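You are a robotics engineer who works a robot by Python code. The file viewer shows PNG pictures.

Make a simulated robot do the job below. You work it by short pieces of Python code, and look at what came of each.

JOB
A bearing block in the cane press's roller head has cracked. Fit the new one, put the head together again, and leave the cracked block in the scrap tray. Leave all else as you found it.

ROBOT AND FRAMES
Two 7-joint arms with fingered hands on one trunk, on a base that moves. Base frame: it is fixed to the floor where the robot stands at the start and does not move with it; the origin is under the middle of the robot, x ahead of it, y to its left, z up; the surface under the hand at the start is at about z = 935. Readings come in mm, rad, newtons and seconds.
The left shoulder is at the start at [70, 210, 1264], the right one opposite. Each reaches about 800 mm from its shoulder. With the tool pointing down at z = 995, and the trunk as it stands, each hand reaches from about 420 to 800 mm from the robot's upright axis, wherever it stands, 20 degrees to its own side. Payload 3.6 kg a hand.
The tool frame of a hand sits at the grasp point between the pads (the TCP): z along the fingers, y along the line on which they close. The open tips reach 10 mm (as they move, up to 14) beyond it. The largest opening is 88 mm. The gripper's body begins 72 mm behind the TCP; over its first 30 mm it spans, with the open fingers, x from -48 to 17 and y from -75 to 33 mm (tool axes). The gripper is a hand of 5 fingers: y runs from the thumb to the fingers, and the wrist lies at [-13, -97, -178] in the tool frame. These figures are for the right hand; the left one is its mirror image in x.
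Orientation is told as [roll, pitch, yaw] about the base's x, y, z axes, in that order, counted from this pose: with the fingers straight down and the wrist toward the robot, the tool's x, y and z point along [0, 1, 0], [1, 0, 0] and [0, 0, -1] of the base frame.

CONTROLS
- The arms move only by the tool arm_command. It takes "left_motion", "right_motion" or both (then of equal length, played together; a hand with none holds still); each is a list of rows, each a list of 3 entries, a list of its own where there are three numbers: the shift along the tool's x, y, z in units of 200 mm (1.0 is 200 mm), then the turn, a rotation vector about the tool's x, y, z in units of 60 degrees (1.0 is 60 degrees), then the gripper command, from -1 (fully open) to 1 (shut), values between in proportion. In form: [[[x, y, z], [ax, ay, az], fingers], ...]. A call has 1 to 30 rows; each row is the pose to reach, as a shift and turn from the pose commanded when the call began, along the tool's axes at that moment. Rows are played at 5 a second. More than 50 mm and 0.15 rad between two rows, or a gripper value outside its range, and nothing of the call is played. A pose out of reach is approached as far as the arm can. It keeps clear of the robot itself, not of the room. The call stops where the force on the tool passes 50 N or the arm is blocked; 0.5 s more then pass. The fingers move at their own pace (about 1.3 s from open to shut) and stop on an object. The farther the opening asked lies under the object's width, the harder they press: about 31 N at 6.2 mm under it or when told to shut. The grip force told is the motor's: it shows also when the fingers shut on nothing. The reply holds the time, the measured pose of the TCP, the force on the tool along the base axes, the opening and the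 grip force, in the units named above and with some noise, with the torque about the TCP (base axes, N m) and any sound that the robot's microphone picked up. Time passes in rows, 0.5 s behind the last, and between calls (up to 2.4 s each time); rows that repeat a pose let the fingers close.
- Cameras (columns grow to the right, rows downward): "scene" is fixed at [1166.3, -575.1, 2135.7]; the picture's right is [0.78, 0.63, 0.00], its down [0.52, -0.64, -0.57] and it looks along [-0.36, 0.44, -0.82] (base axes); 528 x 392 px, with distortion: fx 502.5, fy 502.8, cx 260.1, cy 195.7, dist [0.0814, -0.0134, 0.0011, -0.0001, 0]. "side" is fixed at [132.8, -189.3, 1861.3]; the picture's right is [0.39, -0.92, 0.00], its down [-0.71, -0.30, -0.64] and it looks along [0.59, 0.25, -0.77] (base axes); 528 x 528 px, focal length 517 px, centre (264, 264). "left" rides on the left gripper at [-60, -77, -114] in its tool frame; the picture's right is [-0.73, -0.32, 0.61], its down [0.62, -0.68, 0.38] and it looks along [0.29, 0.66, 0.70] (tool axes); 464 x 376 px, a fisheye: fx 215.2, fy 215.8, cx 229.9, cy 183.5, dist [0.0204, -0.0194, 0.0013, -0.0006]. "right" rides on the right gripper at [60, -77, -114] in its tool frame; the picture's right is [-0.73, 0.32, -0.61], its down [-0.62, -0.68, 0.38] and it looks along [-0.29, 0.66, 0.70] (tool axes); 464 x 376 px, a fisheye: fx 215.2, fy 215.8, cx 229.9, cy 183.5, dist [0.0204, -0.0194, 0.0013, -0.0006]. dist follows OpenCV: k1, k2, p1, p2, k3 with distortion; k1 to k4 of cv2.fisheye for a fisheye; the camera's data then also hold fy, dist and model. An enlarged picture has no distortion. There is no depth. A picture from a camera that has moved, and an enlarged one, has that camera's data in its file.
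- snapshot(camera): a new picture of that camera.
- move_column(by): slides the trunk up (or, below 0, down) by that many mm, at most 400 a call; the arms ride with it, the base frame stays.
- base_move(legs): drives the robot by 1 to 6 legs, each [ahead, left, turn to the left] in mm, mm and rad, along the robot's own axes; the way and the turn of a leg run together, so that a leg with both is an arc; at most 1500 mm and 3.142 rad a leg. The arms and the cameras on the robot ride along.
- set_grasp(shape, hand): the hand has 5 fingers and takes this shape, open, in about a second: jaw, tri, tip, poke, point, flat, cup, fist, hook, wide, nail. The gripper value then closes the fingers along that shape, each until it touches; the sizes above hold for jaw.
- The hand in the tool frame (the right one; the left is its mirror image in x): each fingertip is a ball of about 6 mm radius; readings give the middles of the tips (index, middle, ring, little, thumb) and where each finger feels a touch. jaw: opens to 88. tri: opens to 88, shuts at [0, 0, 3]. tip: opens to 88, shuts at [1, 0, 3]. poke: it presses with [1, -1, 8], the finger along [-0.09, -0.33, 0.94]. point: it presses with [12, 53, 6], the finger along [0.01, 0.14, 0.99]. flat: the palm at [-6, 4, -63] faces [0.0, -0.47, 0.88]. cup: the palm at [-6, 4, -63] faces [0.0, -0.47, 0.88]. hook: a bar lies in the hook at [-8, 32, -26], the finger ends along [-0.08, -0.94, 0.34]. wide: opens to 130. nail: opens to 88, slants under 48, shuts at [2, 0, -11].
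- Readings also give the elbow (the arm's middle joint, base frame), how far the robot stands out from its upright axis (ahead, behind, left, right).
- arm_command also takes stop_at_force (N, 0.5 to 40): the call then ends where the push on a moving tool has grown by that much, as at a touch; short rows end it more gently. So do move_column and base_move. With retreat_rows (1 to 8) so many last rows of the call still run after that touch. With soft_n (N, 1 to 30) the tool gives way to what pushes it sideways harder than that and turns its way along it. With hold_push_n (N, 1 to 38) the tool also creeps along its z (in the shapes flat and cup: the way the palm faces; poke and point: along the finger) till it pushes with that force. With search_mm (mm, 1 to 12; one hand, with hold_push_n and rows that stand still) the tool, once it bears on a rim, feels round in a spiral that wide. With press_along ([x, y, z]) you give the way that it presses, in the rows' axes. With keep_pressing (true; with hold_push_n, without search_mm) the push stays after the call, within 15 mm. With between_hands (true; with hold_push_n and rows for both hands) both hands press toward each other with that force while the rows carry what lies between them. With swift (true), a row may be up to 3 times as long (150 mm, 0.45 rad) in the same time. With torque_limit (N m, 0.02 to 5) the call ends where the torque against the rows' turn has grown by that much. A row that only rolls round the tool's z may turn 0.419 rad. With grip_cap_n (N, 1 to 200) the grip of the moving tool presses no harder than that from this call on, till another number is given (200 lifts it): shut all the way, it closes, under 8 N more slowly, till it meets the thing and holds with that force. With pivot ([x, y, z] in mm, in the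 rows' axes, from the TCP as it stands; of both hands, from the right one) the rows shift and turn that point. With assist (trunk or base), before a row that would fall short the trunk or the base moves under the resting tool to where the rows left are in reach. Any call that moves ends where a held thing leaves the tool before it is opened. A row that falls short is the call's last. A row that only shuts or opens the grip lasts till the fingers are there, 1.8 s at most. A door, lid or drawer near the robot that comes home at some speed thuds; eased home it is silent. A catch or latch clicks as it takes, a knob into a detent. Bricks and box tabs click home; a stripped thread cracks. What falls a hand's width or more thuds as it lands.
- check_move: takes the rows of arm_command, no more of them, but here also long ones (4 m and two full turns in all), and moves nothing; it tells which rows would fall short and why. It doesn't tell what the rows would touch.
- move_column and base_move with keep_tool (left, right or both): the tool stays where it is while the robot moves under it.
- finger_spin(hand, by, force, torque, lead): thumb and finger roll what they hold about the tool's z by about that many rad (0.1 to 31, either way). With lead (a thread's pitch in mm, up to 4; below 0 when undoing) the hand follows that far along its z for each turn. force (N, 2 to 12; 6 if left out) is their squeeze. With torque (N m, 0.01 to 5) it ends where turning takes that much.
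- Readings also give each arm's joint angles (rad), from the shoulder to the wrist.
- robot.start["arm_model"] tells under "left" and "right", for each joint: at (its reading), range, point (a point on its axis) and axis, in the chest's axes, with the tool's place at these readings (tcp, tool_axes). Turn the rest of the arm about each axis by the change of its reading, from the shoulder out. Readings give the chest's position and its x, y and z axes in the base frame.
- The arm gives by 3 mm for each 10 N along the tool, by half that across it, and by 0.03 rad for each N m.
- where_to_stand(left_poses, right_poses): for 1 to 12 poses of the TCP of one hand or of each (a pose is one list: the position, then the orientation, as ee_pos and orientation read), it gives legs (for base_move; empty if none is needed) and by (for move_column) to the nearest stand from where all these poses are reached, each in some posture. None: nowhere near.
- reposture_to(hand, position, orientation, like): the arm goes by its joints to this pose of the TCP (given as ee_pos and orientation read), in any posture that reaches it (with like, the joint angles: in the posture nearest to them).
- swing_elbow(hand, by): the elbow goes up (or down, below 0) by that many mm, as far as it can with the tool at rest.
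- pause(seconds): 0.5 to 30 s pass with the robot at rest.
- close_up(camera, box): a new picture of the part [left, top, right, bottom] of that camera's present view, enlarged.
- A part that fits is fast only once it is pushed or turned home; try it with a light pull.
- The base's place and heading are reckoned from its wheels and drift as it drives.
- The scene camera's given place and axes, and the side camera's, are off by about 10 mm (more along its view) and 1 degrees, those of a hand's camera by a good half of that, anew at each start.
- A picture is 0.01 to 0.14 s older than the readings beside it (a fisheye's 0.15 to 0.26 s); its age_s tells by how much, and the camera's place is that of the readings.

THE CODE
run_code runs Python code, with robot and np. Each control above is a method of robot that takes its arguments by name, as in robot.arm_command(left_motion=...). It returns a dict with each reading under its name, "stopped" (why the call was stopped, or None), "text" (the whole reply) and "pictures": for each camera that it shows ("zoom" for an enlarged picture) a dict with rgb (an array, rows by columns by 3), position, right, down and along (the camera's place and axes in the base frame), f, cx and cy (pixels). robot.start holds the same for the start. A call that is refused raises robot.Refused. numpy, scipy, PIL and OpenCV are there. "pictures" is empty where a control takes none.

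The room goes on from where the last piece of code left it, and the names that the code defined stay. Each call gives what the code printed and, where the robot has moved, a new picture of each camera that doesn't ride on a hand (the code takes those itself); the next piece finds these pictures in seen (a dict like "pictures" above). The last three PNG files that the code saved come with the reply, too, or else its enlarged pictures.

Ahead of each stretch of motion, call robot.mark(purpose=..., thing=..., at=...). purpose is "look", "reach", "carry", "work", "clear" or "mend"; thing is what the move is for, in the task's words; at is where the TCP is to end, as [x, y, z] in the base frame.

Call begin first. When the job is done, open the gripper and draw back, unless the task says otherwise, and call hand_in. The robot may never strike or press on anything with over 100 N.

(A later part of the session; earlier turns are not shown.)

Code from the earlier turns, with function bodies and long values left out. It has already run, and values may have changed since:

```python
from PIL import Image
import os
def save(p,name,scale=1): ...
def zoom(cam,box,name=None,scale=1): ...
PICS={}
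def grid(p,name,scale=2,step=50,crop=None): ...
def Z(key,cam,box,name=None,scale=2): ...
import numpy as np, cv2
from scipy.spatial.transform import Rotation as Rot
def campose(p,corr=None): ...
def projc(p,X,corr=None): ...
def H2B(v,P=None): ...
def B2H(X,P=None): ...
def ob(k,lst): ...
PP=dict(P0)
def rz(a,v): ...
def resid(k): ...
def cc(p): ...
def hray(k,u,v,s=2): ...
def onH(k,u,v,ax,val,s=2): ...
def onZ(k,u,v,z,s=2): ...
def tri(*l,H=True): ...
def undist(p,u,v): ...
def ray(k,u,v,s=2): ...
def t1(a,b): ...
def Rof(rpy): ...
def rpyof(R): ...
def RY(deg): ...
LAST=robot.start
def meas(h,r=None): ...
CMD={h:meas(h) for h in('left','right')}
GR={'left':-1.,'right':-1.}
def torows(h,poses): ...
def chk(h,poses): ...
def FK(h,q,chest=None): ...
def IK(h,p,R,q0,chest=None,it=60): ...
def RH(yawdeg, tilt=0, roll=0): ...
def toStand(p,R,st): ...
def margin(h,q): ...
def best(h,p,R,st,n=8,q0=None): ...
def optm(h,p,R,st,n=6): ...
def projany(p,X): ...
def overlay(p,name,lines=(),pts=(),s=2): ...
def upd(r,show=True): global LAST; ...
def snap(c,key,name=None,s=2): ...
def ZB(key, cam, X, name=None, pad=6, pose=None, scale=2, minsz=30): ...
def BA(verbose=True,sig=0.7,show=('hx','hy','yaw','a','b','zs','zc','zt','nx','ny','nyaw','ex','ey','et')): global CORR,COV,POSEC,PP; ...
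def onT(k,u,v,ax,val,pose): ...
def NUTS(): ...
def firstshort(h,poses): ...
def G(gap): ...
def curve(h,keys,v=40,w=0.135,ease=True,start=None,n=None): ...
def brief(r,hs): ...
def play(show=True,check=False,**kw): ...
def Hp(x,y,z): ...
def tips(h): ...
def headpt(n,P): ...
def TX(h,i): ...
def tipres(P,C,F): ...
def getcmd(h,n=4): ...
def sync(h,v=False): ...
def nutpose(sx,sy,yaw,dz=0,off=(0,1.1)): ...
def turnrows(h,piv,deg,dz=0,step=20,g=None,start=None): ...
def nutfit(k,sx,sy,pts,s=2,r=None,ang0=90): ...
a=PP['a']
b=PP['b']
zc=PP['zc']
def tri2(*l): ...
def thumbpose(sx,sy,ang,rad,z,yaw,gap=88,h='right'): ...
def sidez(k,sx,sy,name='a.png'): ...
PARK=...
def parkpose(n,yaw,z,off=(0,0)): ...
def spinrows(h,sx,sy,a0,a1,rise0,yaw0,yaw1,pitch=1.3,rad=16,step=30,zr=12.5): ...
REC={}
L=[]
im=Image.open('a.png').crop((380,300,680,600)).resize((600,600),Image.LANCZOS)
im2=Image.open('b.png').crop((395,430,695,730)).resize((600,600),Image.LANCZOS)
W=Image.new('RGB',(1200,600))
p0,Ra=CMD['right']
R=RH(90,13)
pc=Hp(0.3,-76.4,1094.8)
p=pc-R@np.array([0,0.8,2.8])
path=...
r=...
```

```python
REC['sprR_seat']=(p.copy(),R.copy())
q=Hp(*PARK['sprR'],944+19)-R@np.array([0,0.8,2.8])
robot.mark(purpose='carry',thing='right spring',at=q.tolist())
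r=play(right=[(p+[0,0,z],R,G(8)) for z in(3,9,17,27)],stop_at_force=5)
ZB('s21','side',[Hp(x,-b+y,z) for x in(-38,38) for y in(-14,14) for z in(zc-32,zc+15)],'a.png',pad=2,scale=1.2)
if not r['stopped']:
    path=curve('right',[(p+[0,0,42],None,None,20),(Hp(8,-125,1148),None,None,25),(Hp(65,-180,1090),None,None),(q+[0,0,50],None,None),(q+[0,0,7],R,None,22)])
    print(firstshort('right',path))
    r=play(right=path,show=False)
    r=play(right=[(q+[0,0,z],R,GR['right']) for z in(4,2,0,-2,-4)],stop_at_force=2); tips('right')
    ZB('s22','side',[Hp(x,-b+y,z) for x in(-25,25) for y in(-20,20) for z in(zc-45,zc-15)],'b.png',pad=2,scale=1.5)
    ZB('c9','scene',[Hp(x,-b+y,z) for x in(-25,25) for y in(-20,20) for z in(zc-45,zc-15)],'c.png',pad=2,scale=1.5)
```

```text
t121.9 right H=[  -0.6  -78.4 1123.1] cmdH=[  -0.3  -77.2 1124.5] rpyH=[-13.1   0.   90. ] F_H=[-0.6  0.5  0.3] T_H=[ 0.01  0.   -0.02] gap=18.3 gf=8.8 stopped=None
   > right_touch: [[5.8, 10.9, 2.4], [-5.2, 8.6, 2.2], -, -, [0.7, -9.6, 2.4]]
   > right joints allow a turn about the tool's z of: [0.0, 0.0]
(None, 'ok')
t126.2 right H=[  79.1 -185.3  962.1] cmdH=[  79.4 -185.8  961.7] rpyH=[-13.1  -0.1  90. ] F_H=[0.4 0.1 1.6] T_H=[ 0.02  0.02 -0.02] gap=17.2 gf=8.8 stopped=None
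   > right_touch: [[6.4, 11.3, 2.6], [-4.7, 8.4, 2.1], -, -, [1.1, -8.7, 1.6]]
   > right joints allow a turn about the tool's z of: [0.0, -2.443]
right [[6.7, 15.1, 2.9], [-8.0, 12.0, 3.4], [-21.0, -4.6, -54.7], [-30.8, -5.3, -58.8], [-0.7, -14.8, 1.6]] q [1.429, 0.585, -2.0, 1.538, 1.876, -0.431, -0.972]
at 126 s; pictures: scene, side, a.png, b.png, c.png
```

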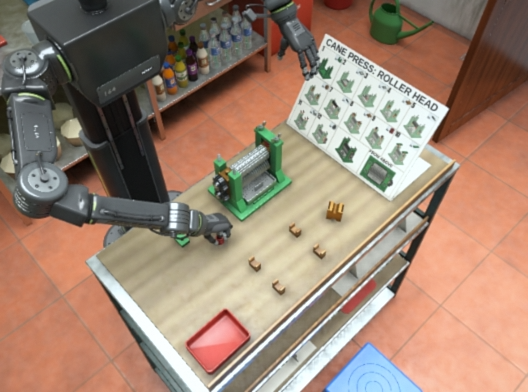

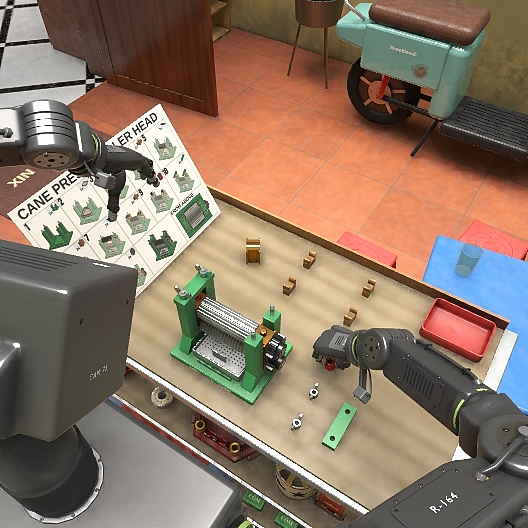

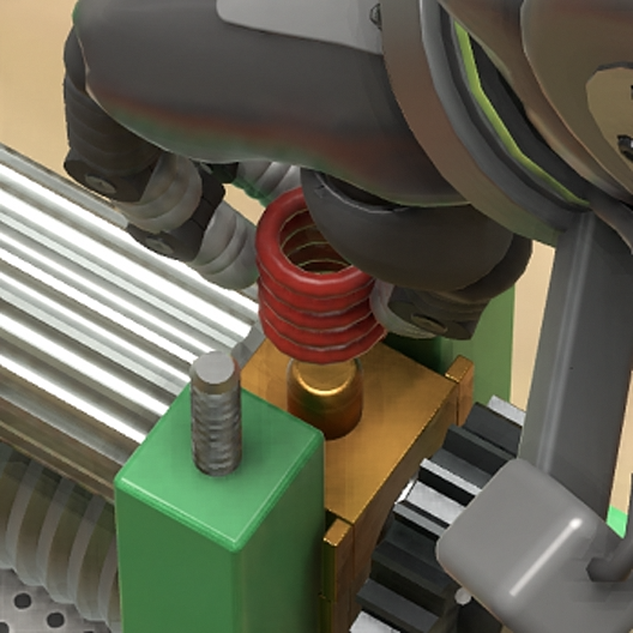

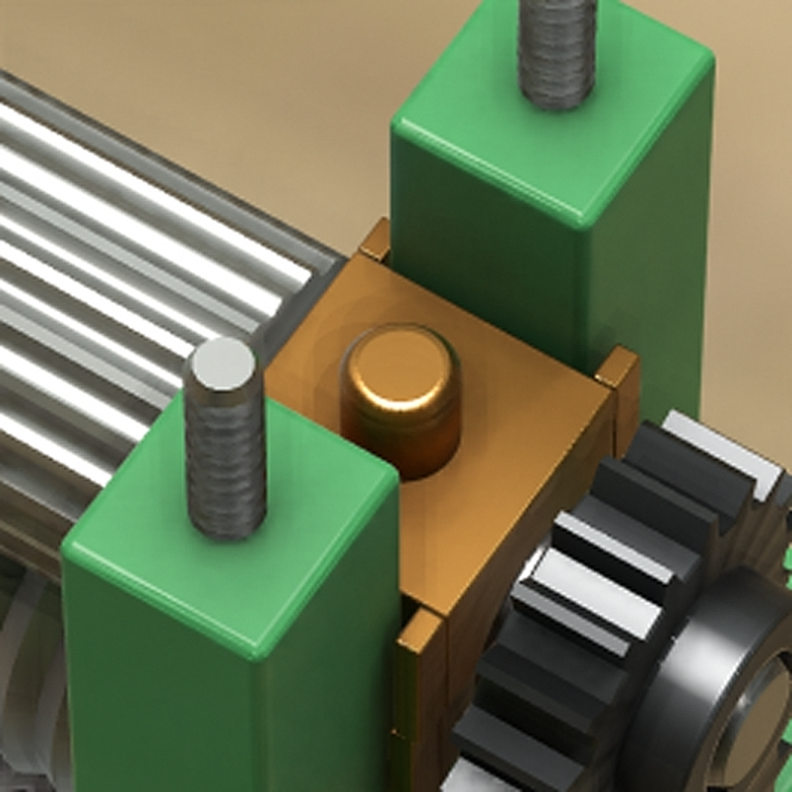

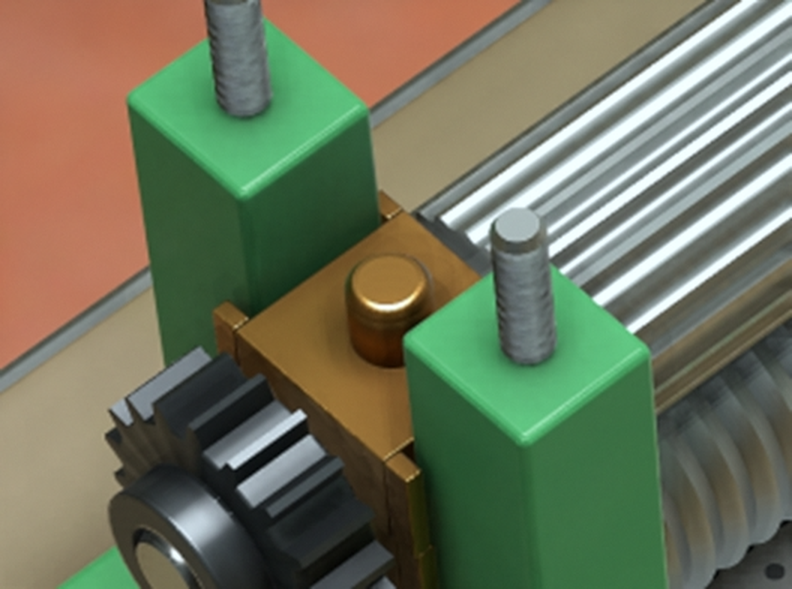

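```python
print('spigot',tri2(('s22',402,366,1.5),('c9',389,278,1.5)),onH('s22',341,400,'z',1082,s=1.5),onH('s22',462,400,'z',1082,s=1.5))
print('block top corner',tri2(('s22',443,616,1.5),('c9',238,331,1.5)),tri2(('s22',612,392,1.5),('c9',386,460,1.5)))
print('flange',onH('s22',398,636,'z',1076,s=1.5),onH('s22',416,653,'z',1076,s=1.5),'roller end',onH('s22',272,318,'x',0,s=1.5),'inner face',onH('s22',360,252,'z',1076,s=1.5))
sync('right')
p0,Ra=CMD['right']; REC['sprR']=(p0.copy(),Ra.copy())
robot.mark(purpose='clear',thing='right spring',at=Hp(20,-170,1130).tolist())
r=play(right=[(p0+[0,0,.5],Ra,G(36))],grip_cap_n=200,show=False)
path=curve('right',[(p0+[0,0,35],None,G(40),18),(Hp(55,-185,1070),RH(90,20),G(60)),(Hp(5,-135,1155),RH(90,28),G(88))])
r=play(right=path,show=False)
r=upd(robot.set_grasp(shape='tip',hand='right'),False); GR['right']=-1; brief(r,['right']); tips('right')
p,R=meas('right')
ZB('h2','scene',[p+R@np.array(v) for v in [(0,60,15),(0,-60,15),(-50,0,-80),(30,-60,-80)]],'a.png',scale=1.5)
ZB('R14a','right',[p+R@np.array(v) for v in [(0,50,10),(0,-50,10),(-40,0,-50),(0,0,-60)]],'b.png',scale=1.5,pose='R14')
```

```text
spigot (array([   0.24,  -75.73, 1088.59]), [0.18, 0.18]) [  -3.01  -70.62 1082.  ] [   3.62  -80.9  1082.  ]
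block top corner (array([ -15.51,  -91.  , 1075.82]), [0.08, 0.08]) (array([  16.08,  -91.02, 1075.82]), [0.1, 0.1])
flange [ -19.96  -88.44 1076.  ] [ -20.63  -91.02 1076.  ] roller end [   0.    -60.32 1084.63] inner face [  16.28  -60.31 1076.  ]
t130.9 right H=[   5.  -133.6 1155.5] cmdH=[   5. -135. 1155.] rpyH=[-27.9  -0.1  89.7] F_H=[-0.4  0.1 -0.4] T_H=[-0.   -0.05  0.  ] gap=85.4 gf=0.0 stopped=None
right [[0.2, 47.8, 2.5], [-8.0, -2.7, -35.8], [-20.9, -5.5, -47.1], [-30.3, -7.0, -51.6], [0.4, -49.9, 0.8]] q [1.915, 0.668, -2.004, 2.197, 1.093, -0.581, 0.094]
at 131 s; pictures: scene, side, a.png, b.png
```

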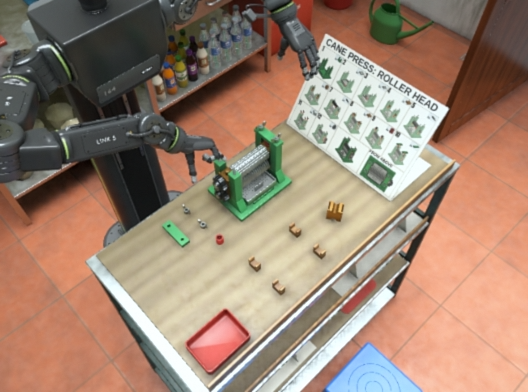

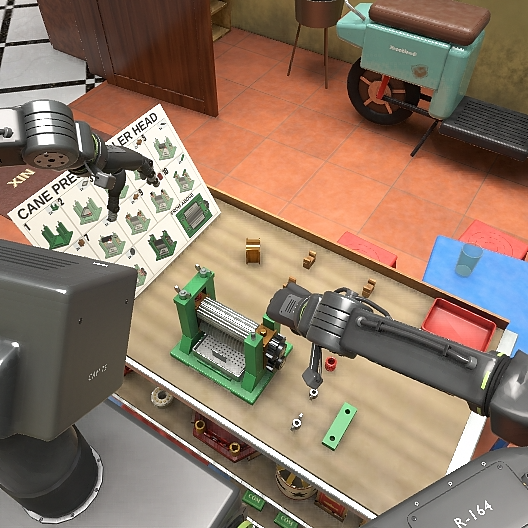

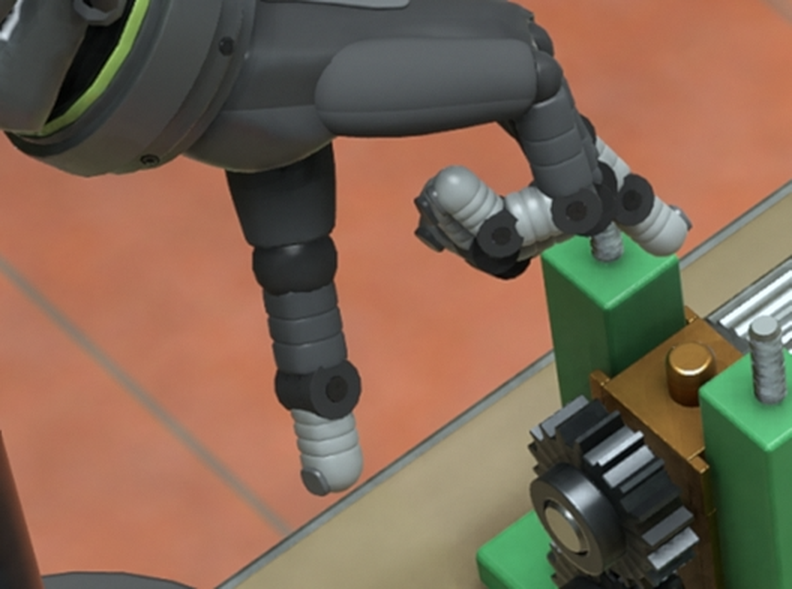

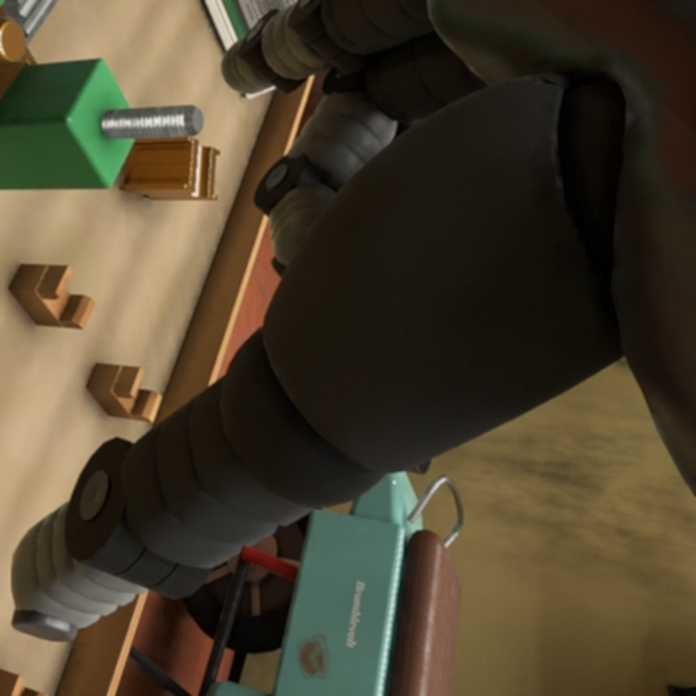

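```python
ps=meas('right')
def onT2(k,u,v,ax,val,pose,s=1.5): return onT(k,u*2/s,v*2/s,ax,val,pose)
for n,u,v,x in[('litPIPdisc',577,210,-43),('litDIPdisc',502,235,-40),('litTip',455,190,-31),('ring/midDIP',510,260,-14),('ring/midDIP',510,260,-28),('idxDIP',632,200,-6),('idxTip',662,232,0),('thIP',335,388,-8),('thTip',330,465,0),('thMCP',295,265,0)]:
    print(n,onT2('h2',u,v,'x',x,ps).round(1))
print('mid DIP disc from hand cam',onT2('R14a',277,175,'x',-1.5,ps).round(1))
T=np.array(LAST['right_fingertips'])
overlay('h2','a.png',[],[ps[0]+ps[1]@t for t in T],s=1.5)
```

```text
litPIPdisc [-43.   12.1 -33.6]
litDIPdisc [-40.   -5.4 -37.4]
litTip [-31.   -7.2 -48.4]
ring/midDIP [-14.    4.7 -17.9]
ring/midDIP [-28.   -1.1 -25.1]
idxDIP [-6.  41.7 -8.7]
idxTip [ 0.  48.1  5.7]
thIP [ -8.  -44.  -13.4]
thTip [  0.  -50.2   5.9]
thMCP [  0.  -36.7 -40. ]
mid DIP disc from hand cam [ -1.5  12.1 -15.3]
at 131 s; pictures: a.png
```

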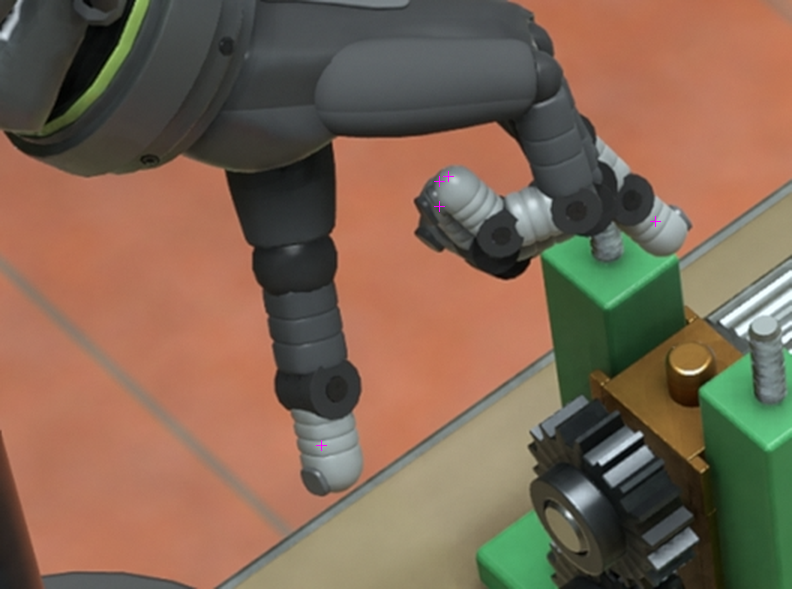

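```python
def handcaps(shape,gap,h='right'):
    d=(gap-12)/2
    C=[]
    def chain(pts,r,n): 
        for i in range(len(pts)-1): C.append((n,np.array(pts[i],float),np.array(pts[i+1],float),r))
    chain([(0,-11-d,2),(0,-20-d*.65,-13),(0,-27-d*.25,-38)],7.8,'thumb'); chain([(0,-27-d*.25,-38),(3,-35,-70)],12,'thenar')
    ix={'tip':0,'tri':7,'jaw':5}[shape]
    chain([(ix,11+d,3),(ix+1,24+d*.7,-4),(ix+4,30+d*.4,-27),(11,20,-58)],7,'index')
    if shape=='tip': chain([(-8,-2.7,-35.8),(-8,8,-20),(-8,30,-22),(-6,22,-54)],7,'mid')
    else: chain([(-8,11+d,3),(-8,25+d*.7,-1),(-8,34+d*.4,-22),(-6,22,-54)],7,'mid')
    if shape=='jaw':
        chain([(-23,11+d,0),(-23,24+d*.7,-4),(-23,30+d*.4,-24),(-22,15,-52)],7,'ring'); chain([(-36,12+d,-12),(-37,22+d*.7,-19),(-38,22+d*.4,-35),(-39,10,-57)],6.5,'little')
    else:
        chain([(-21,-5.5,-47),(-21.5,0,-28),(-22,20,-22),(-22,15,-52)],7,'ring'); chain([(-30,-7,-51),(-33,-3,-34),(-36,13,-31),(-39,10,-57)],6.5,'little')
    for x in (-40,-30,-20,-10,0,9): chain([(x,10,-70),(x,-40,-97)],9,'palm')
    chain([(60,-77,-114),(66,-90,-128)],22,'cam'); chain([(0,-55,-115),(-13,-97,-178)],42,'wrist')
    if h=='left': C=[(n,a_*[-1,1,1],b_*[-1,1,1],r) for n,a_,b_,r in C]
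    return C
def boxd(P,lo,hi): return np.linalg.norm(np.maximum(np.maximum(lo-P,P-hi),0),axis=1)
def clear(p,R,caps,upper=True,extra=()):
    out={}
    for n,a_,b_,r in caps:
        P=B2H(p+(a_+np.linspace(0,1,9)[:,None]*(b_-a_))@R.T); D={}
        for sx in(-1,1):
            for sy in(-1,1):
                D['post']=min(D.get('post',1e9),boxd(P,np.array([sx*29.8-12.8,sy*b-11.5,950]),np.array([sx*29.8+12.8,sy*b+11.5,1102])).min())
                D['stud']=min(D.get('stud',1e9),boxd(P,np.array([sx*a,sy*b,1100]),np.array([sx*a,sy*b,1124.3])).min()-4)
        def cyl(z,r,y0,y1):
            rr=np.maximum(np.hypot(P[:,0],P[:,2]-z)-r,0); yy=np.maximum(np.maximum(y0-P[:,1],P[:,1]-y1),0); return np.hypot(rr,yy).min()
        D['lowroll']=cyl(1011,23,-59,59); D['lowgear']=cyl(1011,27,-112,-100)
        if upper: D['roller']=cyl(1059,23,-59,59); D['gear']=cyl(1059,27,-112,-100)
        D['table']=P[:,2].min()-943; D['base']=boxd(P,np.array([-75,-102,940]),np.array([75,102,960])).min(); D['pan']=boxd(P,np.array([-60,-60,940]),np.array([60,60,995])).min()
        for k,v in D.items():
            out[(n,k)]=min(out.get((n,k),1e9),v-r)
    return [(k,round(v,1)) for k,v in sorted(out.items(),key=lambda x:x[1])[:4]]
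for yaw in (90,):
  for th in (15,20,25,30,35,40):
    R=RH(yaw,th); p=Hp(0.2,-75.7,1083.5)-R@np.array([0.3,0,2.5])
    print(yaw,th,clear(p,R,handcaps('tip',11)),clear(p,R,handcaps('tip',24))[:2])
```

```text
90 15 [(('little', 'stud'), -3.8), (('index', 'roller'), -3.2), (('thumb', 'gear'), 2.9), (('ring', 'stud'), 5.6)] [(('index', 'roller'), -5.9), (('little', 'stud'), -3.8)]
90 20 [(('index', 'roller'), -3.3), (('little', 'stud'), 0.3), (('thumb', 'gear'), 2.8), (('thumb', 'post'), 6.8)] [(('index', 'roller'), -5.9), (('thumb', 'gear'), -2.0)]
90 25 [(('index', 'roller'), -3.4), (('thumb', 'gear'), 2.7), (('little', 'stud'), 4.5), (('thumb', 'post'), 5.6)] [(('index', 'roller'), -5.8), (('thumb', 'gear'), -2.1)]
90 30 [(('index', 'roller'), -3.4), (('thumb', 'gear'), 2.6), (('thumb', 'post'), 4.6), (('mid', 'post'), 6.9)] [(('index', 'roller'), -5.8), (('thumb', 'gear'), -2.2)]
90 35 [(('index', 'roller'), -3.5), (('thumb', 'gear'), 2.4), (('thumb', 'post'), 3.8), (('mid', 'stud'), 4.5)] [(('index', 'roller'), -5.7), (('thumb', 'gear'), -2.3)]
90 40 [(('index', 'roller'), -3.6), (('mid', 'stud'), 1.5), (('thumb', 'gear'), 2.1), (('mid', 'post'), 2.6)] [(('index', 'roller'), -5.7), (('thumb', 'gear'), -2.4)]
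at 131 s; pictures: none, as the robot has not moved
```

```python
ps15=(Hp(29.6,-76.5,1142),RH(103.8))
for n,u,v,x in[('idxPIP',110,188,16),('idxDIP',183,317,14),('idxTipC',268,358,7),('thIP',575,320,8),('thTipC',497,352,.5),('midTipC',352,222,-8)]:
    print(n,onT2('s15',u,v,'x',x,ps15).round(1))
for n,u,v,x in[('idxDIP',395,118,14),('thIP',375,510,8)]:
    print(n,onT('R4a',u,v,'x',x,(Hp(-31.3,-78.4,1124.5),RH(139.7))).round(1))
print('roller top', [onH('s22',u,v,'y',-59.8,s=1.5).round(1) for u,v in[(272,318),(335,256),(255,345)]])
print(tri2(('s22',337,255,1.5),('c9',480,255,1.5)))
L=[[Hp(rr*np.cos(t),yy,1059+rr*np.sin(t)) for t in np.linspace(0,np.pi,40)] for rr,yy in[(23.5,-58.5)]]
overlay('s22','a.png',L,s=1.5); overlay('c9','b.png',L,s=1.5)
W=Image.new('RGB',(1200,600)); W.paste(Image.open('a.png').crop((180,180,480,480)).resize((600,600),Image.LANCZOS),(0,0)); W.paste(Image.open('b.png').crop((340,130,640,430)).resize((600,600),Image.LANCZOS),(600,0)); W.save('c.png'); os.remove('a.png'); os.remove('b.png')
```

```text
idxPIP [ 16.   24.8 -29.3]
idxDIP [14.  18.2 -8.4]
idxTipC [ 7.  11.7  4.8]
thIP [  8.  -20.2 -17.3]
thTipC [  0.5 -10.2   2.4]
midTipC [-8.   8.  -0.5]
idxDIP [14.  13.7 -8.5]
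thIP [  8.  -19.5 -16.7]
roller top [array([   0.8,  -59.8, 1083.2]), array([  12.4,  -59.8, 1079.8]), array([  -2.4,  -59.8, 1082.3])]
(array([   6.82,  -64.06, 1090.14]), [0.31, 0.31])
at 131 s; pictures: c.png
```

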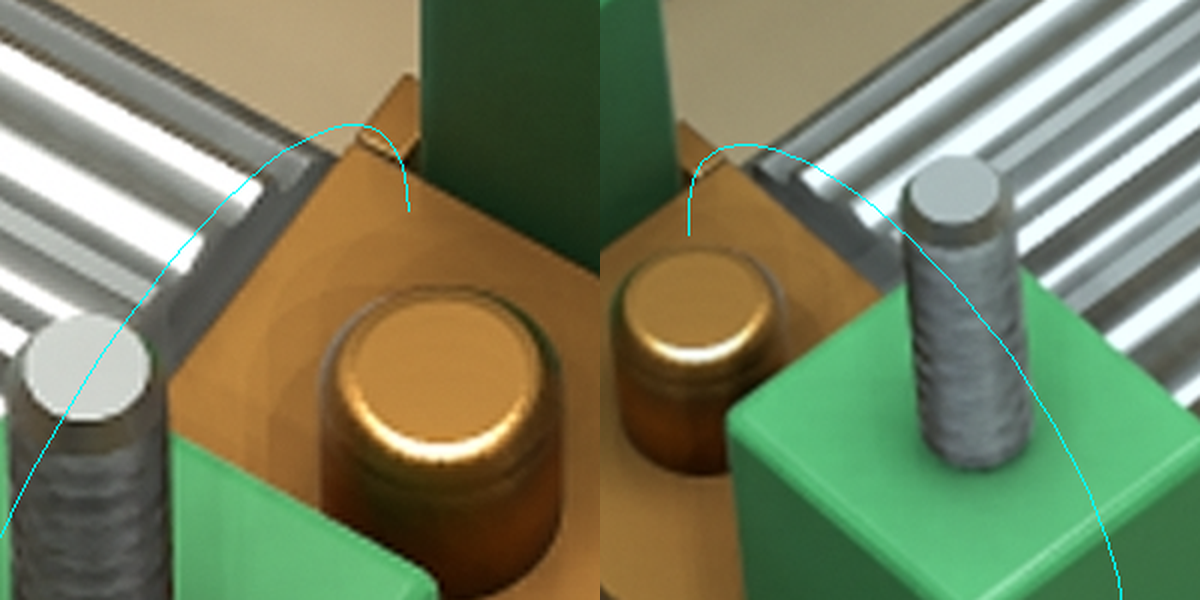

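```python
def handcaps(shape,gap,h='right'):
    d=(gap-12)/2
    C=[]
    def chain(pts,r,n): 
        for i in range(len(pts)-1): C.append((n,np.array(pts[i],float),np.array(pts[i+1],float),r))
    chain([(0,-12-d,2.4),(0,-21-d*.6,-16)],7,'thumb'); chain([(0,-21-d*.6,-16),(0,-27-d*.25,-40)],8,'thumb2'); chain([(0,-27-d*.25,-40),(3,-35,-70)],12,'thenar')
    ix={'tip':0,'tri':7,'jaw':5}[shape]
    chain([(ix,12+d,3.5),(ix+1,19+d*.8,-8.5)],6.5,'index'); chain([(ix+1,19+d*.8,-8.5),(ix+4,26+d*.5,-29),(11,18,-62)],7,'index2')
    if shape=='tip': chain([(-8,-2.7,-35.8),(-8,8,-20),(-8,30,-22),(-6,22,-54)],7,'mid')
    else: chain([(-8,12+d,3),(-8,23+d*.7,-4),(-8,32+d*.4,-24),(-6,22,-54)],6.8,'mid')
    if shape=='jaw':
        chain([(-23,12+d,0),(-23,22+d*.7,-7),(-23,28+d*.4,-26),(-22,15,-52)],6.8,'ring'); chain([(-36,12+d,-12),(-37,20+d*.7,-19),(-38,22+d*.4,-35),(-39,10,-57)],6.5,'little')
    else:
        chain([(-21,-5.5,-47),(-21.5,0,-28),(-22,20,-22),(-22,15,-52)],7,'ring'); chain([(-30,-7,-51),(-33,-3,-34),(-36,13,-31),(-39,10,-57)],6.5,'little')
    for x in (-40,-30,-20,-10,0,9): chain([(x,10,-70),(x,-40,-97)],9,'palm')
    chain([(60,-77,-114),(66,-90,-128)],22,'cam'); chain([(0,-55,-115),(-13,-97,-178)],42,'wrist')
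    if h=='left': C=[(n,a_*[-1,1,1],b_*[-1,1,1],r) for n,a_,b_,r in C]
    return C
def clear(p,R,caps,upper=True,n=3):
    out={}
    for nm,a_,b_,r in caps:
        P=B2H(p+(a_+np.linspace(0,1,13)[:,None]*(b_-a_))@R.T); D={}
        for sx in(-1,1):
            for sy in(-1,1):
                D['post']=min(D.get('post',1e9),boxd(P,np.array([sx*29.8-12.8,sy*b-11.5,950]),np.array([sx*29.8+12.8,sy*b+11.5,1102])).min())
                D['stud']=min(D.get('stud',1e9),boxd(P,np.array([sx*a,sy*b,1100]),np.array([sx*a,sy*b,1124.3])).min()-4)
        def cyl(z,r,y0,y1):
            rr=np.maximum(np.hypot(P[:,0],P[:,2]-z)-r,0); yy=np.maximum(np.maximum(y0-P[:,1],P[:,1]-y1),0); return np.hypot(rr,yy).min()
        D['lowroll']=cyl(1011,23,-58.5,58.5); D['lowgear']=cyl(1011,27,-112,-100)
        if upper: D['roller']=cyl(1059,22.8,-58.5,58.5); D['gear']=cyl(1059,27,-112,-100)
        D['table']=P[:,2].min()-943; D['base']=boxd(P,np.array([-75,-102,940]),np.array([75,102,960])).min(); D['pan']=boxd(P,np.array([-60,-60,940]),np.array([60,60,995])).min()
        for k,v in D.items(): out[nm+'-'+k]=min(out.get(nm+'-'+k,1e9),v-r)
    return [(k,round(v,1)) for k,v in sorted(out.items(),key=lambda x:x[1])[:n]]
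def RT(yaw,tilt,h='right'):
    # lean about the closing line; tilt>0 raises the little finger's side
    return RH(yaw)@Rot.from_euler('y',np.radians(tilt)*(-1 if h=='right' else 1)).as_matrix()
print(np.allclose(RT(90,28),RH(90,28)))
for yaw in (55,65,90,115,125):
  for th in (0,15,25,35):
    R=RT(yaw,th); p=Hp(0.2,-75.7,1084)-R@np.array([0.3,0,3])
    print(yaw,th,clear(p,R,handcaps('tip',11)),clear(p,R,handcaps('tip',17),n=2))
```

```text
True
55 0 [('ring-stud', -9.1), ('mid-post', -1.2), ('ring-post', 0.0)] [('ring-stud', -9.1), ('mid-post', -1.2)]
55 15 [('little-stud', -5.1), ('thumb2-post', -4.3), ('thumb-post', -3.3)] [('little-stud', -5.1), ('thumb2-post', -3.2)]
55 25 [('thumb2-post', -6.5), ('thumb-post', -5.8), ('thenar-stud', -3.8)] [('thumb2-post', -5.0), ('thumb-post', -4.5)]
55 35 [('thumb2-post', -8.0), ('thumb-post', -7.0), ('thenar-stud', -6.1)] [('thumb2-post', -7.0), ('thumb-post', -5.9)]
65 0 [('ring-stud', -6.2), ('little-stud', -1.2), ('mid-post', -0.8)] [('ring-stud', -6.2), ('index-roller', -1.6)]
65 15 [('little-stud', -8.5), ('thumb2-post', -0.8), ('thumb-post', 0.2)] [('little-stud', -8.5), ('index-roller', -1.5)]
65 25 [('thumb2-post', -3.3), ('thumb-post', -2.3), ('little-stud', -0.3)] [('thumb2-post', -1.9), ('index-roller', -1.5)]
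65 35 [('thumb2-post', -4.8), ('thumb-post', -4.2), ('thenar-stud', -1.1)] [('thumb2-post', -3.2), ('thumb-post', -2.6)]
90 0 [('little-stud', -6.5), ('ring-stud', -2.9), ('index-roller', -0.7)] [('little-stud', -6.5), ('index-roller', -3.3)]
90 15 [('little-stud', -3.3), ('index-roller', -0.7), ('thumb-gear', 3.8)] [('little-stud', -3.3), ('index-roller', -3.3)]
90 25 [('index-roller', -0.7), ('thumb-gear', 3.6), ('index2-post', 4.9)] [('index-roller', -3.2), ('thumb-gear', 1.3)]
90 35 [('index-roller', -0.8), ('thumb-gear', 3.4), ('index2-post', 3.4)] [('index-roller', -3.2), ('thumb-gear', 1.1)]
115 0 [('little-stud', -0.9), ('ring-stud', -0.2), ('index-roller', 0.4)] [('index-roller', -1.9), ('little-stud', -0.9)]
115 15 [('index2-post', -2.0), ('index-post', 0.4), ('index-roller', 0.4)] [('index-roller', -1.9), ('index2-post', -0.6)]
115 25 [('index2-post', -3.9), ('index2-stud', -2.4), ('index-post', -1.5)] [('index2-post', -2.1), ('index-roller', -1.9)]
115 35 [('index2-post', -5.1), ('index-post', -3.1), ('index2-stud', -0.8)] [('index2-post', -3.2), ('index-post', -2.1)]
125 0 [('index2-post', -1.3), ('thumb2-post', -0.5), ('index-post', 0.1)] [('index-roller', -0.6), ('index2-post', -0.6)]
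125 15 [('index2-post', -5.5), ('index2-stud', -3.0), ('index-post', -2.8)] [('index2-post', -3.8), ('index-post', -2.7)]
125 25 [('index2-post', -7.0), ('index2-stud', -6.2), ('index-post', -4.5)] [('index2-stud', -5.5), ('index2-post', -5.5)]
125 35 [('index2-post', -7.0), ('index-post', -5.8), ('index2-stud', -4.3)] [('index2-post', -7.0), ('index-post', -5.5)]
at 131 s; pictures: none, as the robot has not moved
```

```python
sync('right',True)
R=RT(90,27); p=Hp(0.2,-77,1084.5)-R@np.array([0.3,0,3])
robot.mark(purpose='reach',thing='right top block',at=p.tolist())
path=curve('right',[(p+[0,0,58],R,G(30),25),(p+[0,0,30],R,G(16),16),(p+[0,0,13],R,G(16),10)])
print(len(path),firstshort('right',path),min(clear(pp,RR,handcaps('tip',(1-g)*44),n=1)[0][1] for pp,RR,g in path))
r=play(right=path); tips('right'); sync('right',True)
pm,Rm=meas('right'); print('tips H',B2H(pm+np.array(LAST['right_fingertips'])[[0,4]]@Rm.T))
box=[Hp(x,-b+y,z) for x in(-22,22) for y in(-22,22) for z in(1075,1105)]
ZB('R15a','right',box,'a.png',pad=2,scale=1.5,pose='R15'); ZB('c10','scene',box,'b.png',pad=2,scale=1.5)
```

```text
sync right cmd-est [   5.3 -135.4 1155.2] mine [   5. -135. 1155.] meas [   5.  -133.6 1155.5]
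9 (None, 'ok') 7.6
t133.2 right H=[  -1.4  -77.7 1100.2] cmdH=[  -0.9  -77.  1100.3] rpyH=[-27.2   0.1  90.3] F_H=[ 0.7 -0.2  0.3] T_H=[0.01 0.02 0.02] gap=15.8 gf=0.0 stopped=None
   > right joints allow a turn about the tool's z of: [0.873, -0.349]
right [[1.8, 12.7, 3.3], [-7.2, -2.6, -39.1], [-20.9, -5.5, -47.1], [-31.2, -7.0, -52.1], [0.1, -14.4, 2.5]] q [1.709, 0.471, -1.957, 2.094, 0.838, -0.651, 0.291]
sync right cmd-est [  -0.9  -77.  1100.2] mine [  -0.9  -77.  1100.3] meas [  -1.4  -77.7 1100.2]
tips H [[  -1.52  -65.02 1096.42]
 [  -0.22  -92.11 1097.96]]
at 133 s; pictures: scene, side, a.png, b.png
```

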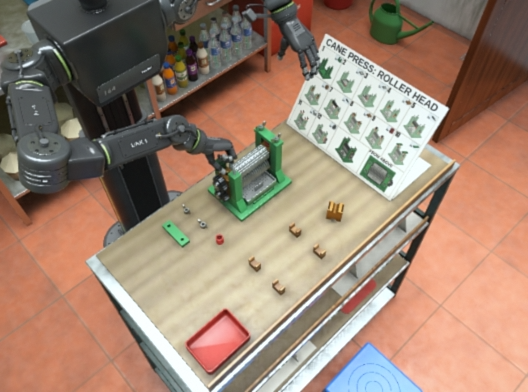

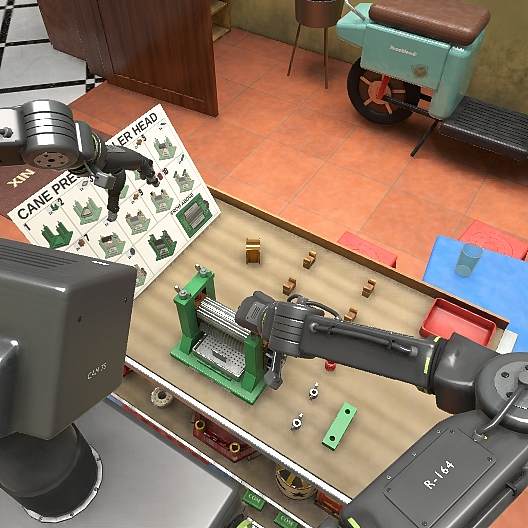

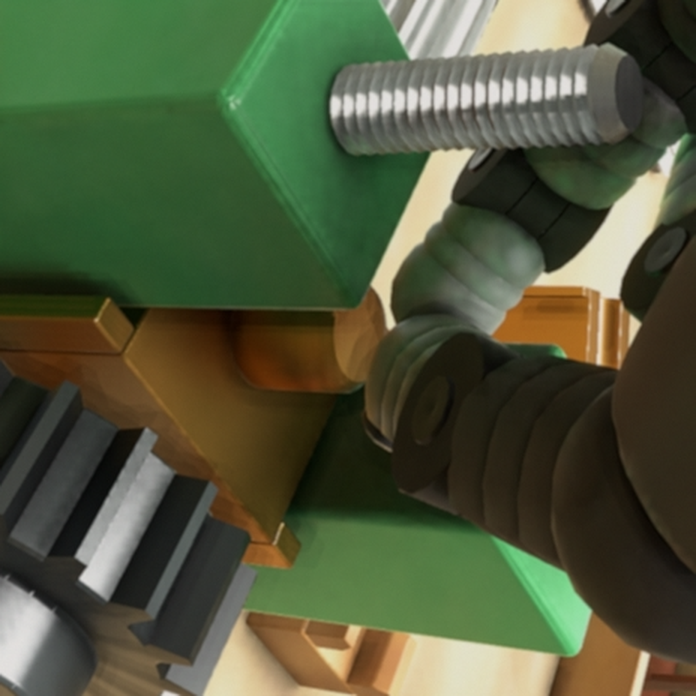

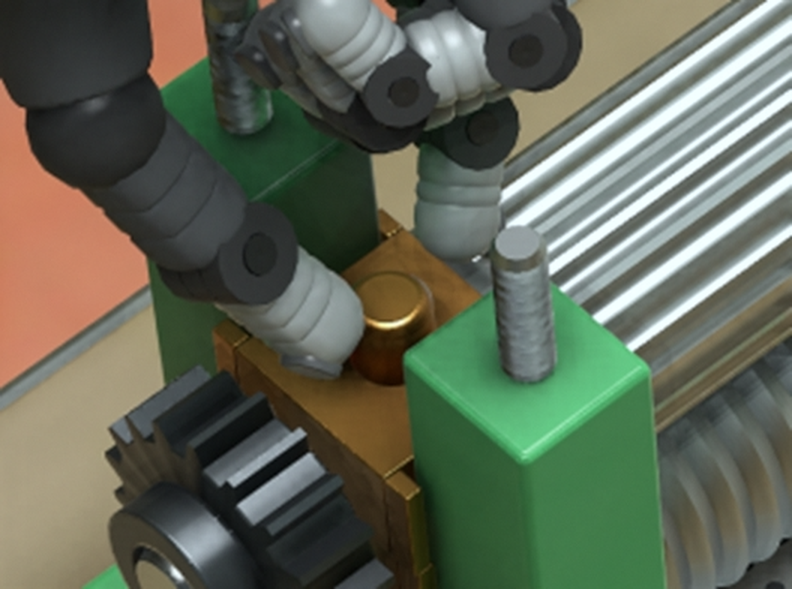

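```python
print('idx',tri2(('c10',457,221,1.5),('R15a',437,293,1.5)),'thumb',tri2(('c10',315,327,1.5),('R15a',425,380,1.5)),'spigot',tri2(('c10',389,296,1.5),('R15a',360,335,1.5)))
print(projany(PICS['R15a'],[Hp(-a,-b,PP['zs']),Hp(0.2,-75.7,1088.6)])*1.5,'stud seen (626,93)')
```

```text
idx (array([   1.78,  -65.69, 1093.55]), [3.24, 3.24]) thumb (array([  -0.53,  -85.46, 1095.4 ]), [3.93, 3.93]) spigot (array([  -0.35,  -75.6 , 1087.2 ]), [0.72, 0.72])
[[648.36  96.93]
 [377.87 334.02]] stud seen (626,93)
at 133 s; pictures: none, as the robot has not moved
```

```python
p=Hp(0.7,-76.2,1083.5)-R@np.array([0.3,0,3])
r=play(right=[(p+[0,0,z],R,G(16)) for z in(9,6,3,1.5,0)],stop_at_force=4); tips('right'); sync('right',True)
p=CMD['right'][0]
r=play(right=[(p,R,G(2))],grip_cap_n=10); tips('right')
pm,Rm=meas('right'); print('tips H',B2H(pm+np.array(LAST['right_fingertips'])[[0,4]]@Rm.T))
ZB('R16a','right',box,'a.png',pad=2,scale=1.5,pose='R16'); ZB('c11','scene',box,'b.png',pad=2,scale=1.5)
```

```text
t135.2 right H=[  -0.4  -76.  1089.4] cmdH=[  -0.4  -76.  1089.4] rpyH=[-27.    0.1  89.9] F_H=[-0.6  0.2  1.7] T_H=[0.01 0.01 0.01] gap=15.0 gf=0.1 stopped=stopped in row 5 (right hand): the force on the tool changed by as much as was asked; the commanded pose now lies on the row's line, as far along as the tool got
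   > right_touch: [[3.1, 17.6, 6.1], -, -, -, [3.2, -19.6, 5.8]]
   > right joints allow a turn about the tool's z of: [0.873, -0.349]
   > stopped in row 5 (right hand): the force on the tool changed by as much as was asked; the commanded pose now lies on the row's line, as far along as the tool got
right [[-0.2, 13.2, 3.0], [-7.2, -2.6, -39.1], [-20.9, -5.5, -47.1], [-31.2, -7.0, -52.1], [0.3, -14.6, 3.3]] q [1.67, 0.469, -1.957, 2.084, 0.792, -0.66, 0.307]
sync right cmd-est [  -0.5  -76.4 1088.1] mine [  -0.4  -76.  1089.4] meas [  -0.4  -76.  1089.4]
t136.1 right H=[   0.4  -75.9 1089.4] cmdH=[  -0.5  -76.4 1088.1] rpyH=[-27.    0.1  89.9] F_H=[ 1.5 -1.2  2.7] T_H=[ 0.05 -0.01 -0.02] gap=9.1 gf=6.6 stopped=None
   > right_touch: [[2.8, 7.7, 4.9], -, -, -, [0.9, -5.5, 1.5]]
   > right joints allow a turn about the tool's z of: [0.873, -0.349]
right [[1.1, 9.1, 3.1], [-6.7, -2.9, -41.3], [-21.8, -5.2, -49.2], [-29.3, -6.4, -53.8], [0.4, -9.7, 1.7]] q [1.67, 0.468, -1.957, 2.084, 0.794, -0.66, 0.307]
tips H [[   0.84  -66.83 1086.12]
 [   0.8   -85.63 1087.72]]
at 136 s; pictures: scene, side, a.png, b.png
```

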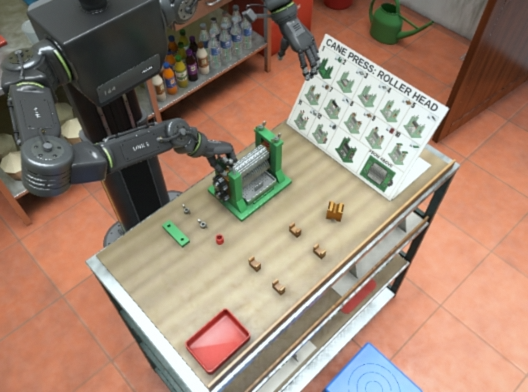

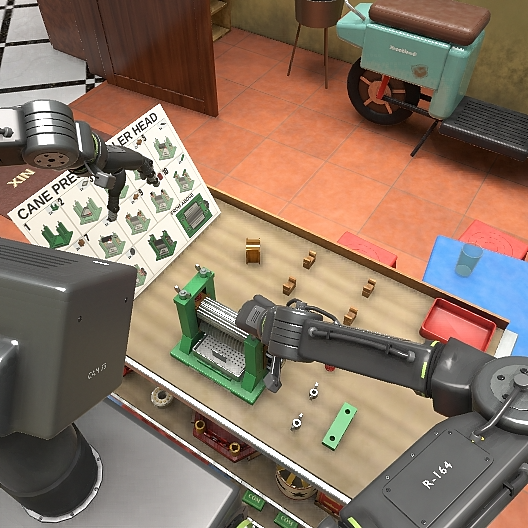

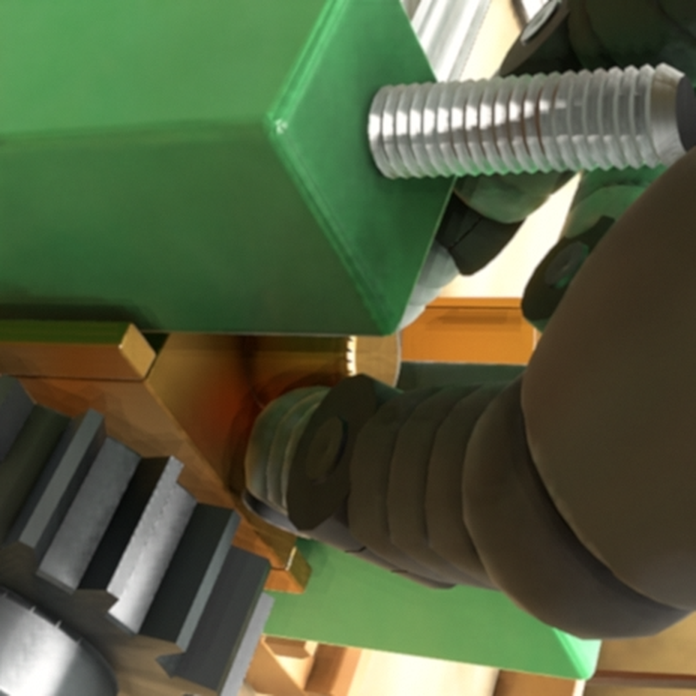

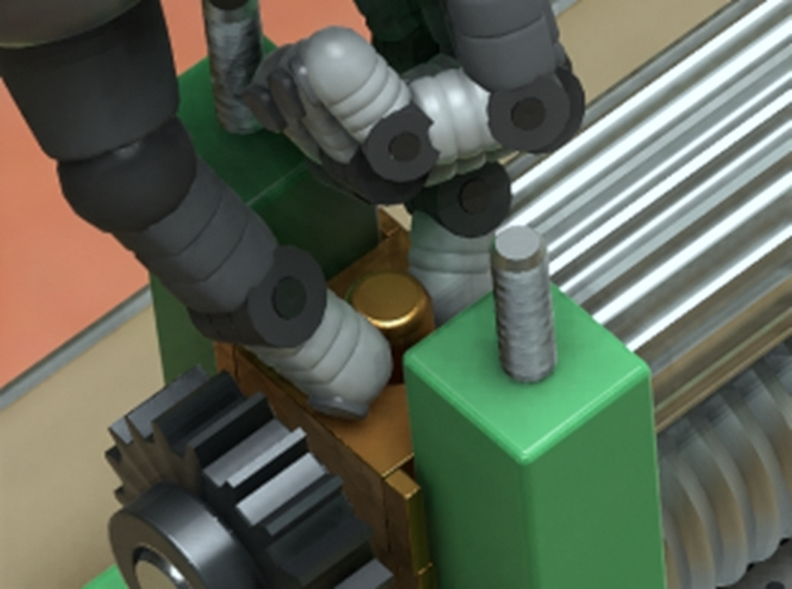

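```python
REC['blkR_seat']=(p.copy(),R.copy())
robot.mark(purpose='carry',thing='right top block',at=Hp(*PARK['blkR'],975).tolist())
r=play(right=[(p+[0,0,z],R,G(2)) for z in(2,6,11)]); tips('right')
ZB('R17a','right',box,'a.png',pad=2,scale=1.5,pose='R17'); ZB('c12','scene',box,'b.png',pad=2,scale=1.5)
```

```text
t137.4 right H=[  -0.4  -76.1 1098.8] cmdH=[  -0.5  -76.4 1099.1] rpyH=[-27.    0.2  89.9] F_H=[ 0.6  0.3 -1.9] T_H=[ 0.02  0.01 -0.01] gap=8.7 gf=9.5 stopped=None
   > right_touch: [[0.7, 6.3, 3.6], -, -, -, [0.7, -5.4, 2.1]]
   > right joints allow a turn about the tool's z of: [0.873, -0.349]
right [[1.1, 9.1, 3.1], [-7.1, -1.8, -48.2], [-21.7, -4.5, -54.3], [-30.8, -5.3, -58.4], [-0.6, -9.8, 1.5]] q [1.698, 0.471, -1.95, 2.093, 0.831, -0.663, 0.297]
at 138 s; pictures: scene, side, a.png, b.png
```

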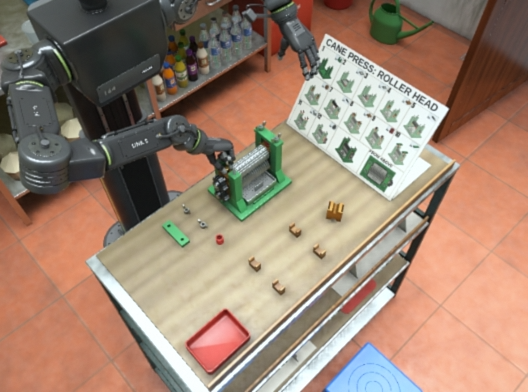

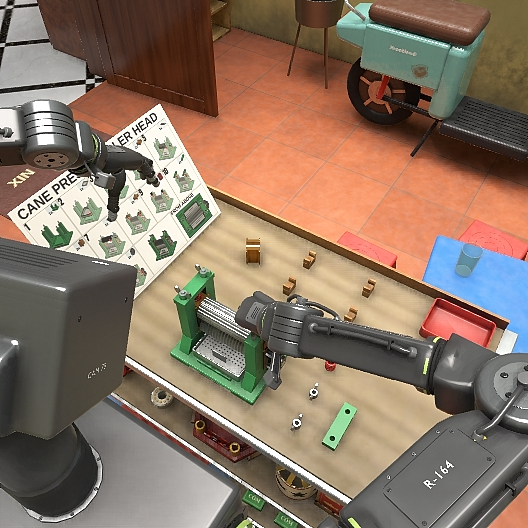

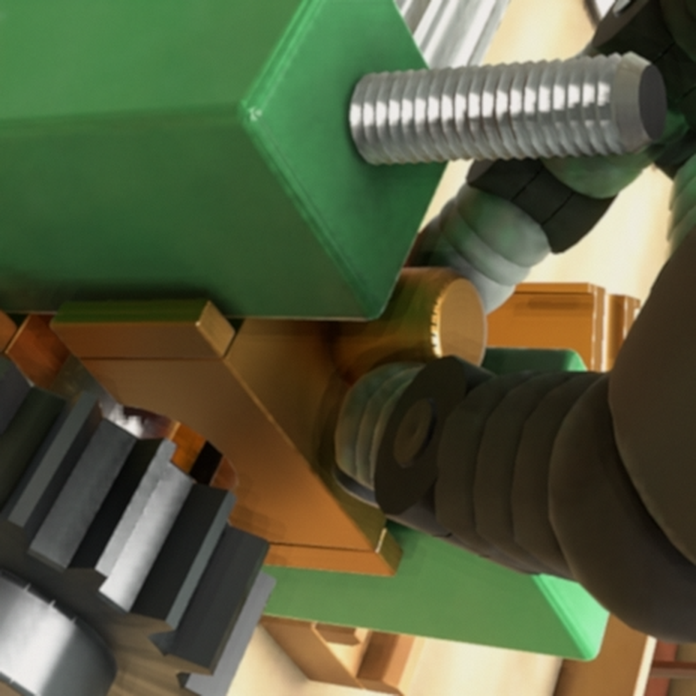

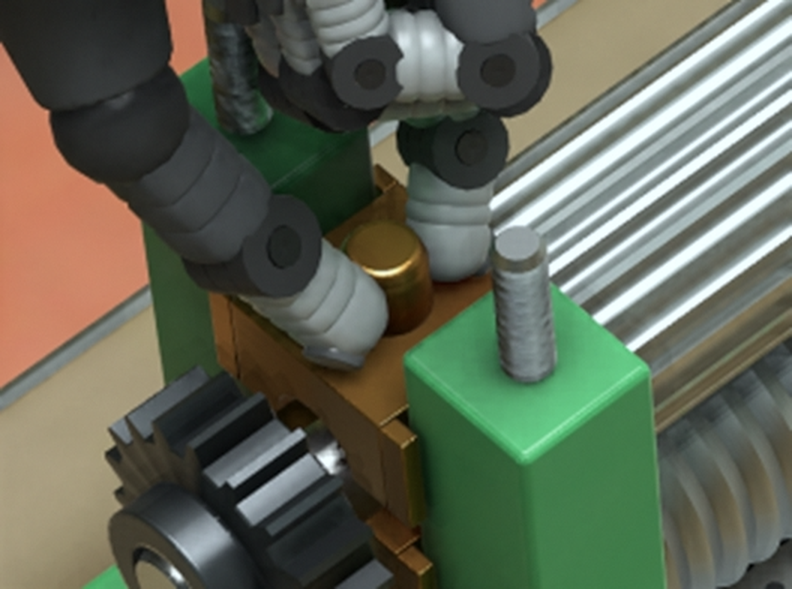

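```python
q=p+(Hp(*PARK['blkR'],943)-Hp(0.2,-75.7,1057.5))
r=play(right=[(p+[0,0,z],R,G(2)) for z in(15,24,36,48,57)],stop_at_force=6); tips('right')
if not r['stopped']:
    path=curve('right',[(p+[0,0,64],None,None,15),(Hp(10,-130,1158),None,None,22),(Hp(65,-245,1100),None,None,32),(q+[0,0,50],None,None,30),(q+[0,0,7],R,None,20)])
    print(len(path),firstshort('right',path))
    r=play(right=path,show=False)
    r=play(right=[(q+[0,0,z],R,GR['right']) for z in(4,2,0,-2,-4)],stop_at_force=2.5); tips('right')
    ZB('s23','side',[Hp(x,-b+y,z) for x in(-25,25) for y in(-35,20) for z in(1045,1090)],'b.png',pad=2,scale=1.5)
    ZB('c13','scene',[q+[x,y,z] for x in(-25,25) for y in(-25,25) for z in(-32,10)],'c.png',pad=2,scale=1.2)
```

```text
t139.9 right H=[  -0.9  -76.7 1143.8] cmdH=[  -0.5  -76.4 1145.1] rpyH=[-27.    0.2  89.9] F_H=[-0.8  1.2 -1.1] T_H=[ 0.02 -0.03  0.  ] gap=8.0 gf=9.9 stopped=None
   > right_touch: [[1.2, 6.9, 3.0], -, -, -, [0.9, -4.8, 2.1]]
   > right joints allow a turn about the tool's z of: [0.873, -2.618]
right [[1.1, 9.1, 3.1], [-6.8, -1.8, -48.4], [-21.1, -3.2, -55.1], [-31.1, -5.3, -59.2], [-0.6, -9.8, 1.5]] q [1.819, 0.483, -1.916, 2.119, 1.005, -0.67, 0.237]
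14 (None, 'ok')
t145.7 right H=[  79.8 -258.4  972.1] cmdH=[  79.8 -258.4  972.1] rpyH=[-27.   -0.1  90. ] F_H=[ 0.4  0.3 -0.1] T_H=[0.02 0.01 0.  ] gap=8.0 gf=10.1 stopped=stopped in row 5 (right hand): the force on the tool changed by as much as was asked; the commanded pose now lies on the row's line, as far along as the tool got
   > right_touch: [[0.5, 5.7, 2.9], -, -, -, [1.2, -5.0, 2.0]]
   > right joints allow a turn about the tool's z of: [0.0, -3.491]
   > stopped in row 5 (right hand): the force on the tool changed by as much as was asked; the commanded pose now lies on the row's line, as far along as the tool got
right [[1.1, 9.1, 3.1], [-6.8, -1.8, -48.4], [-21.1, -3.2, -55.1], [-31.1, -5.3, -59.2], [-0.6, -9.8, 1.5]] q [1.475, 0.827, -2.077, 1.737, 1.55, -0.239, -0.899]
at 146 s; pictures: scene, side, b.png, c.png
```

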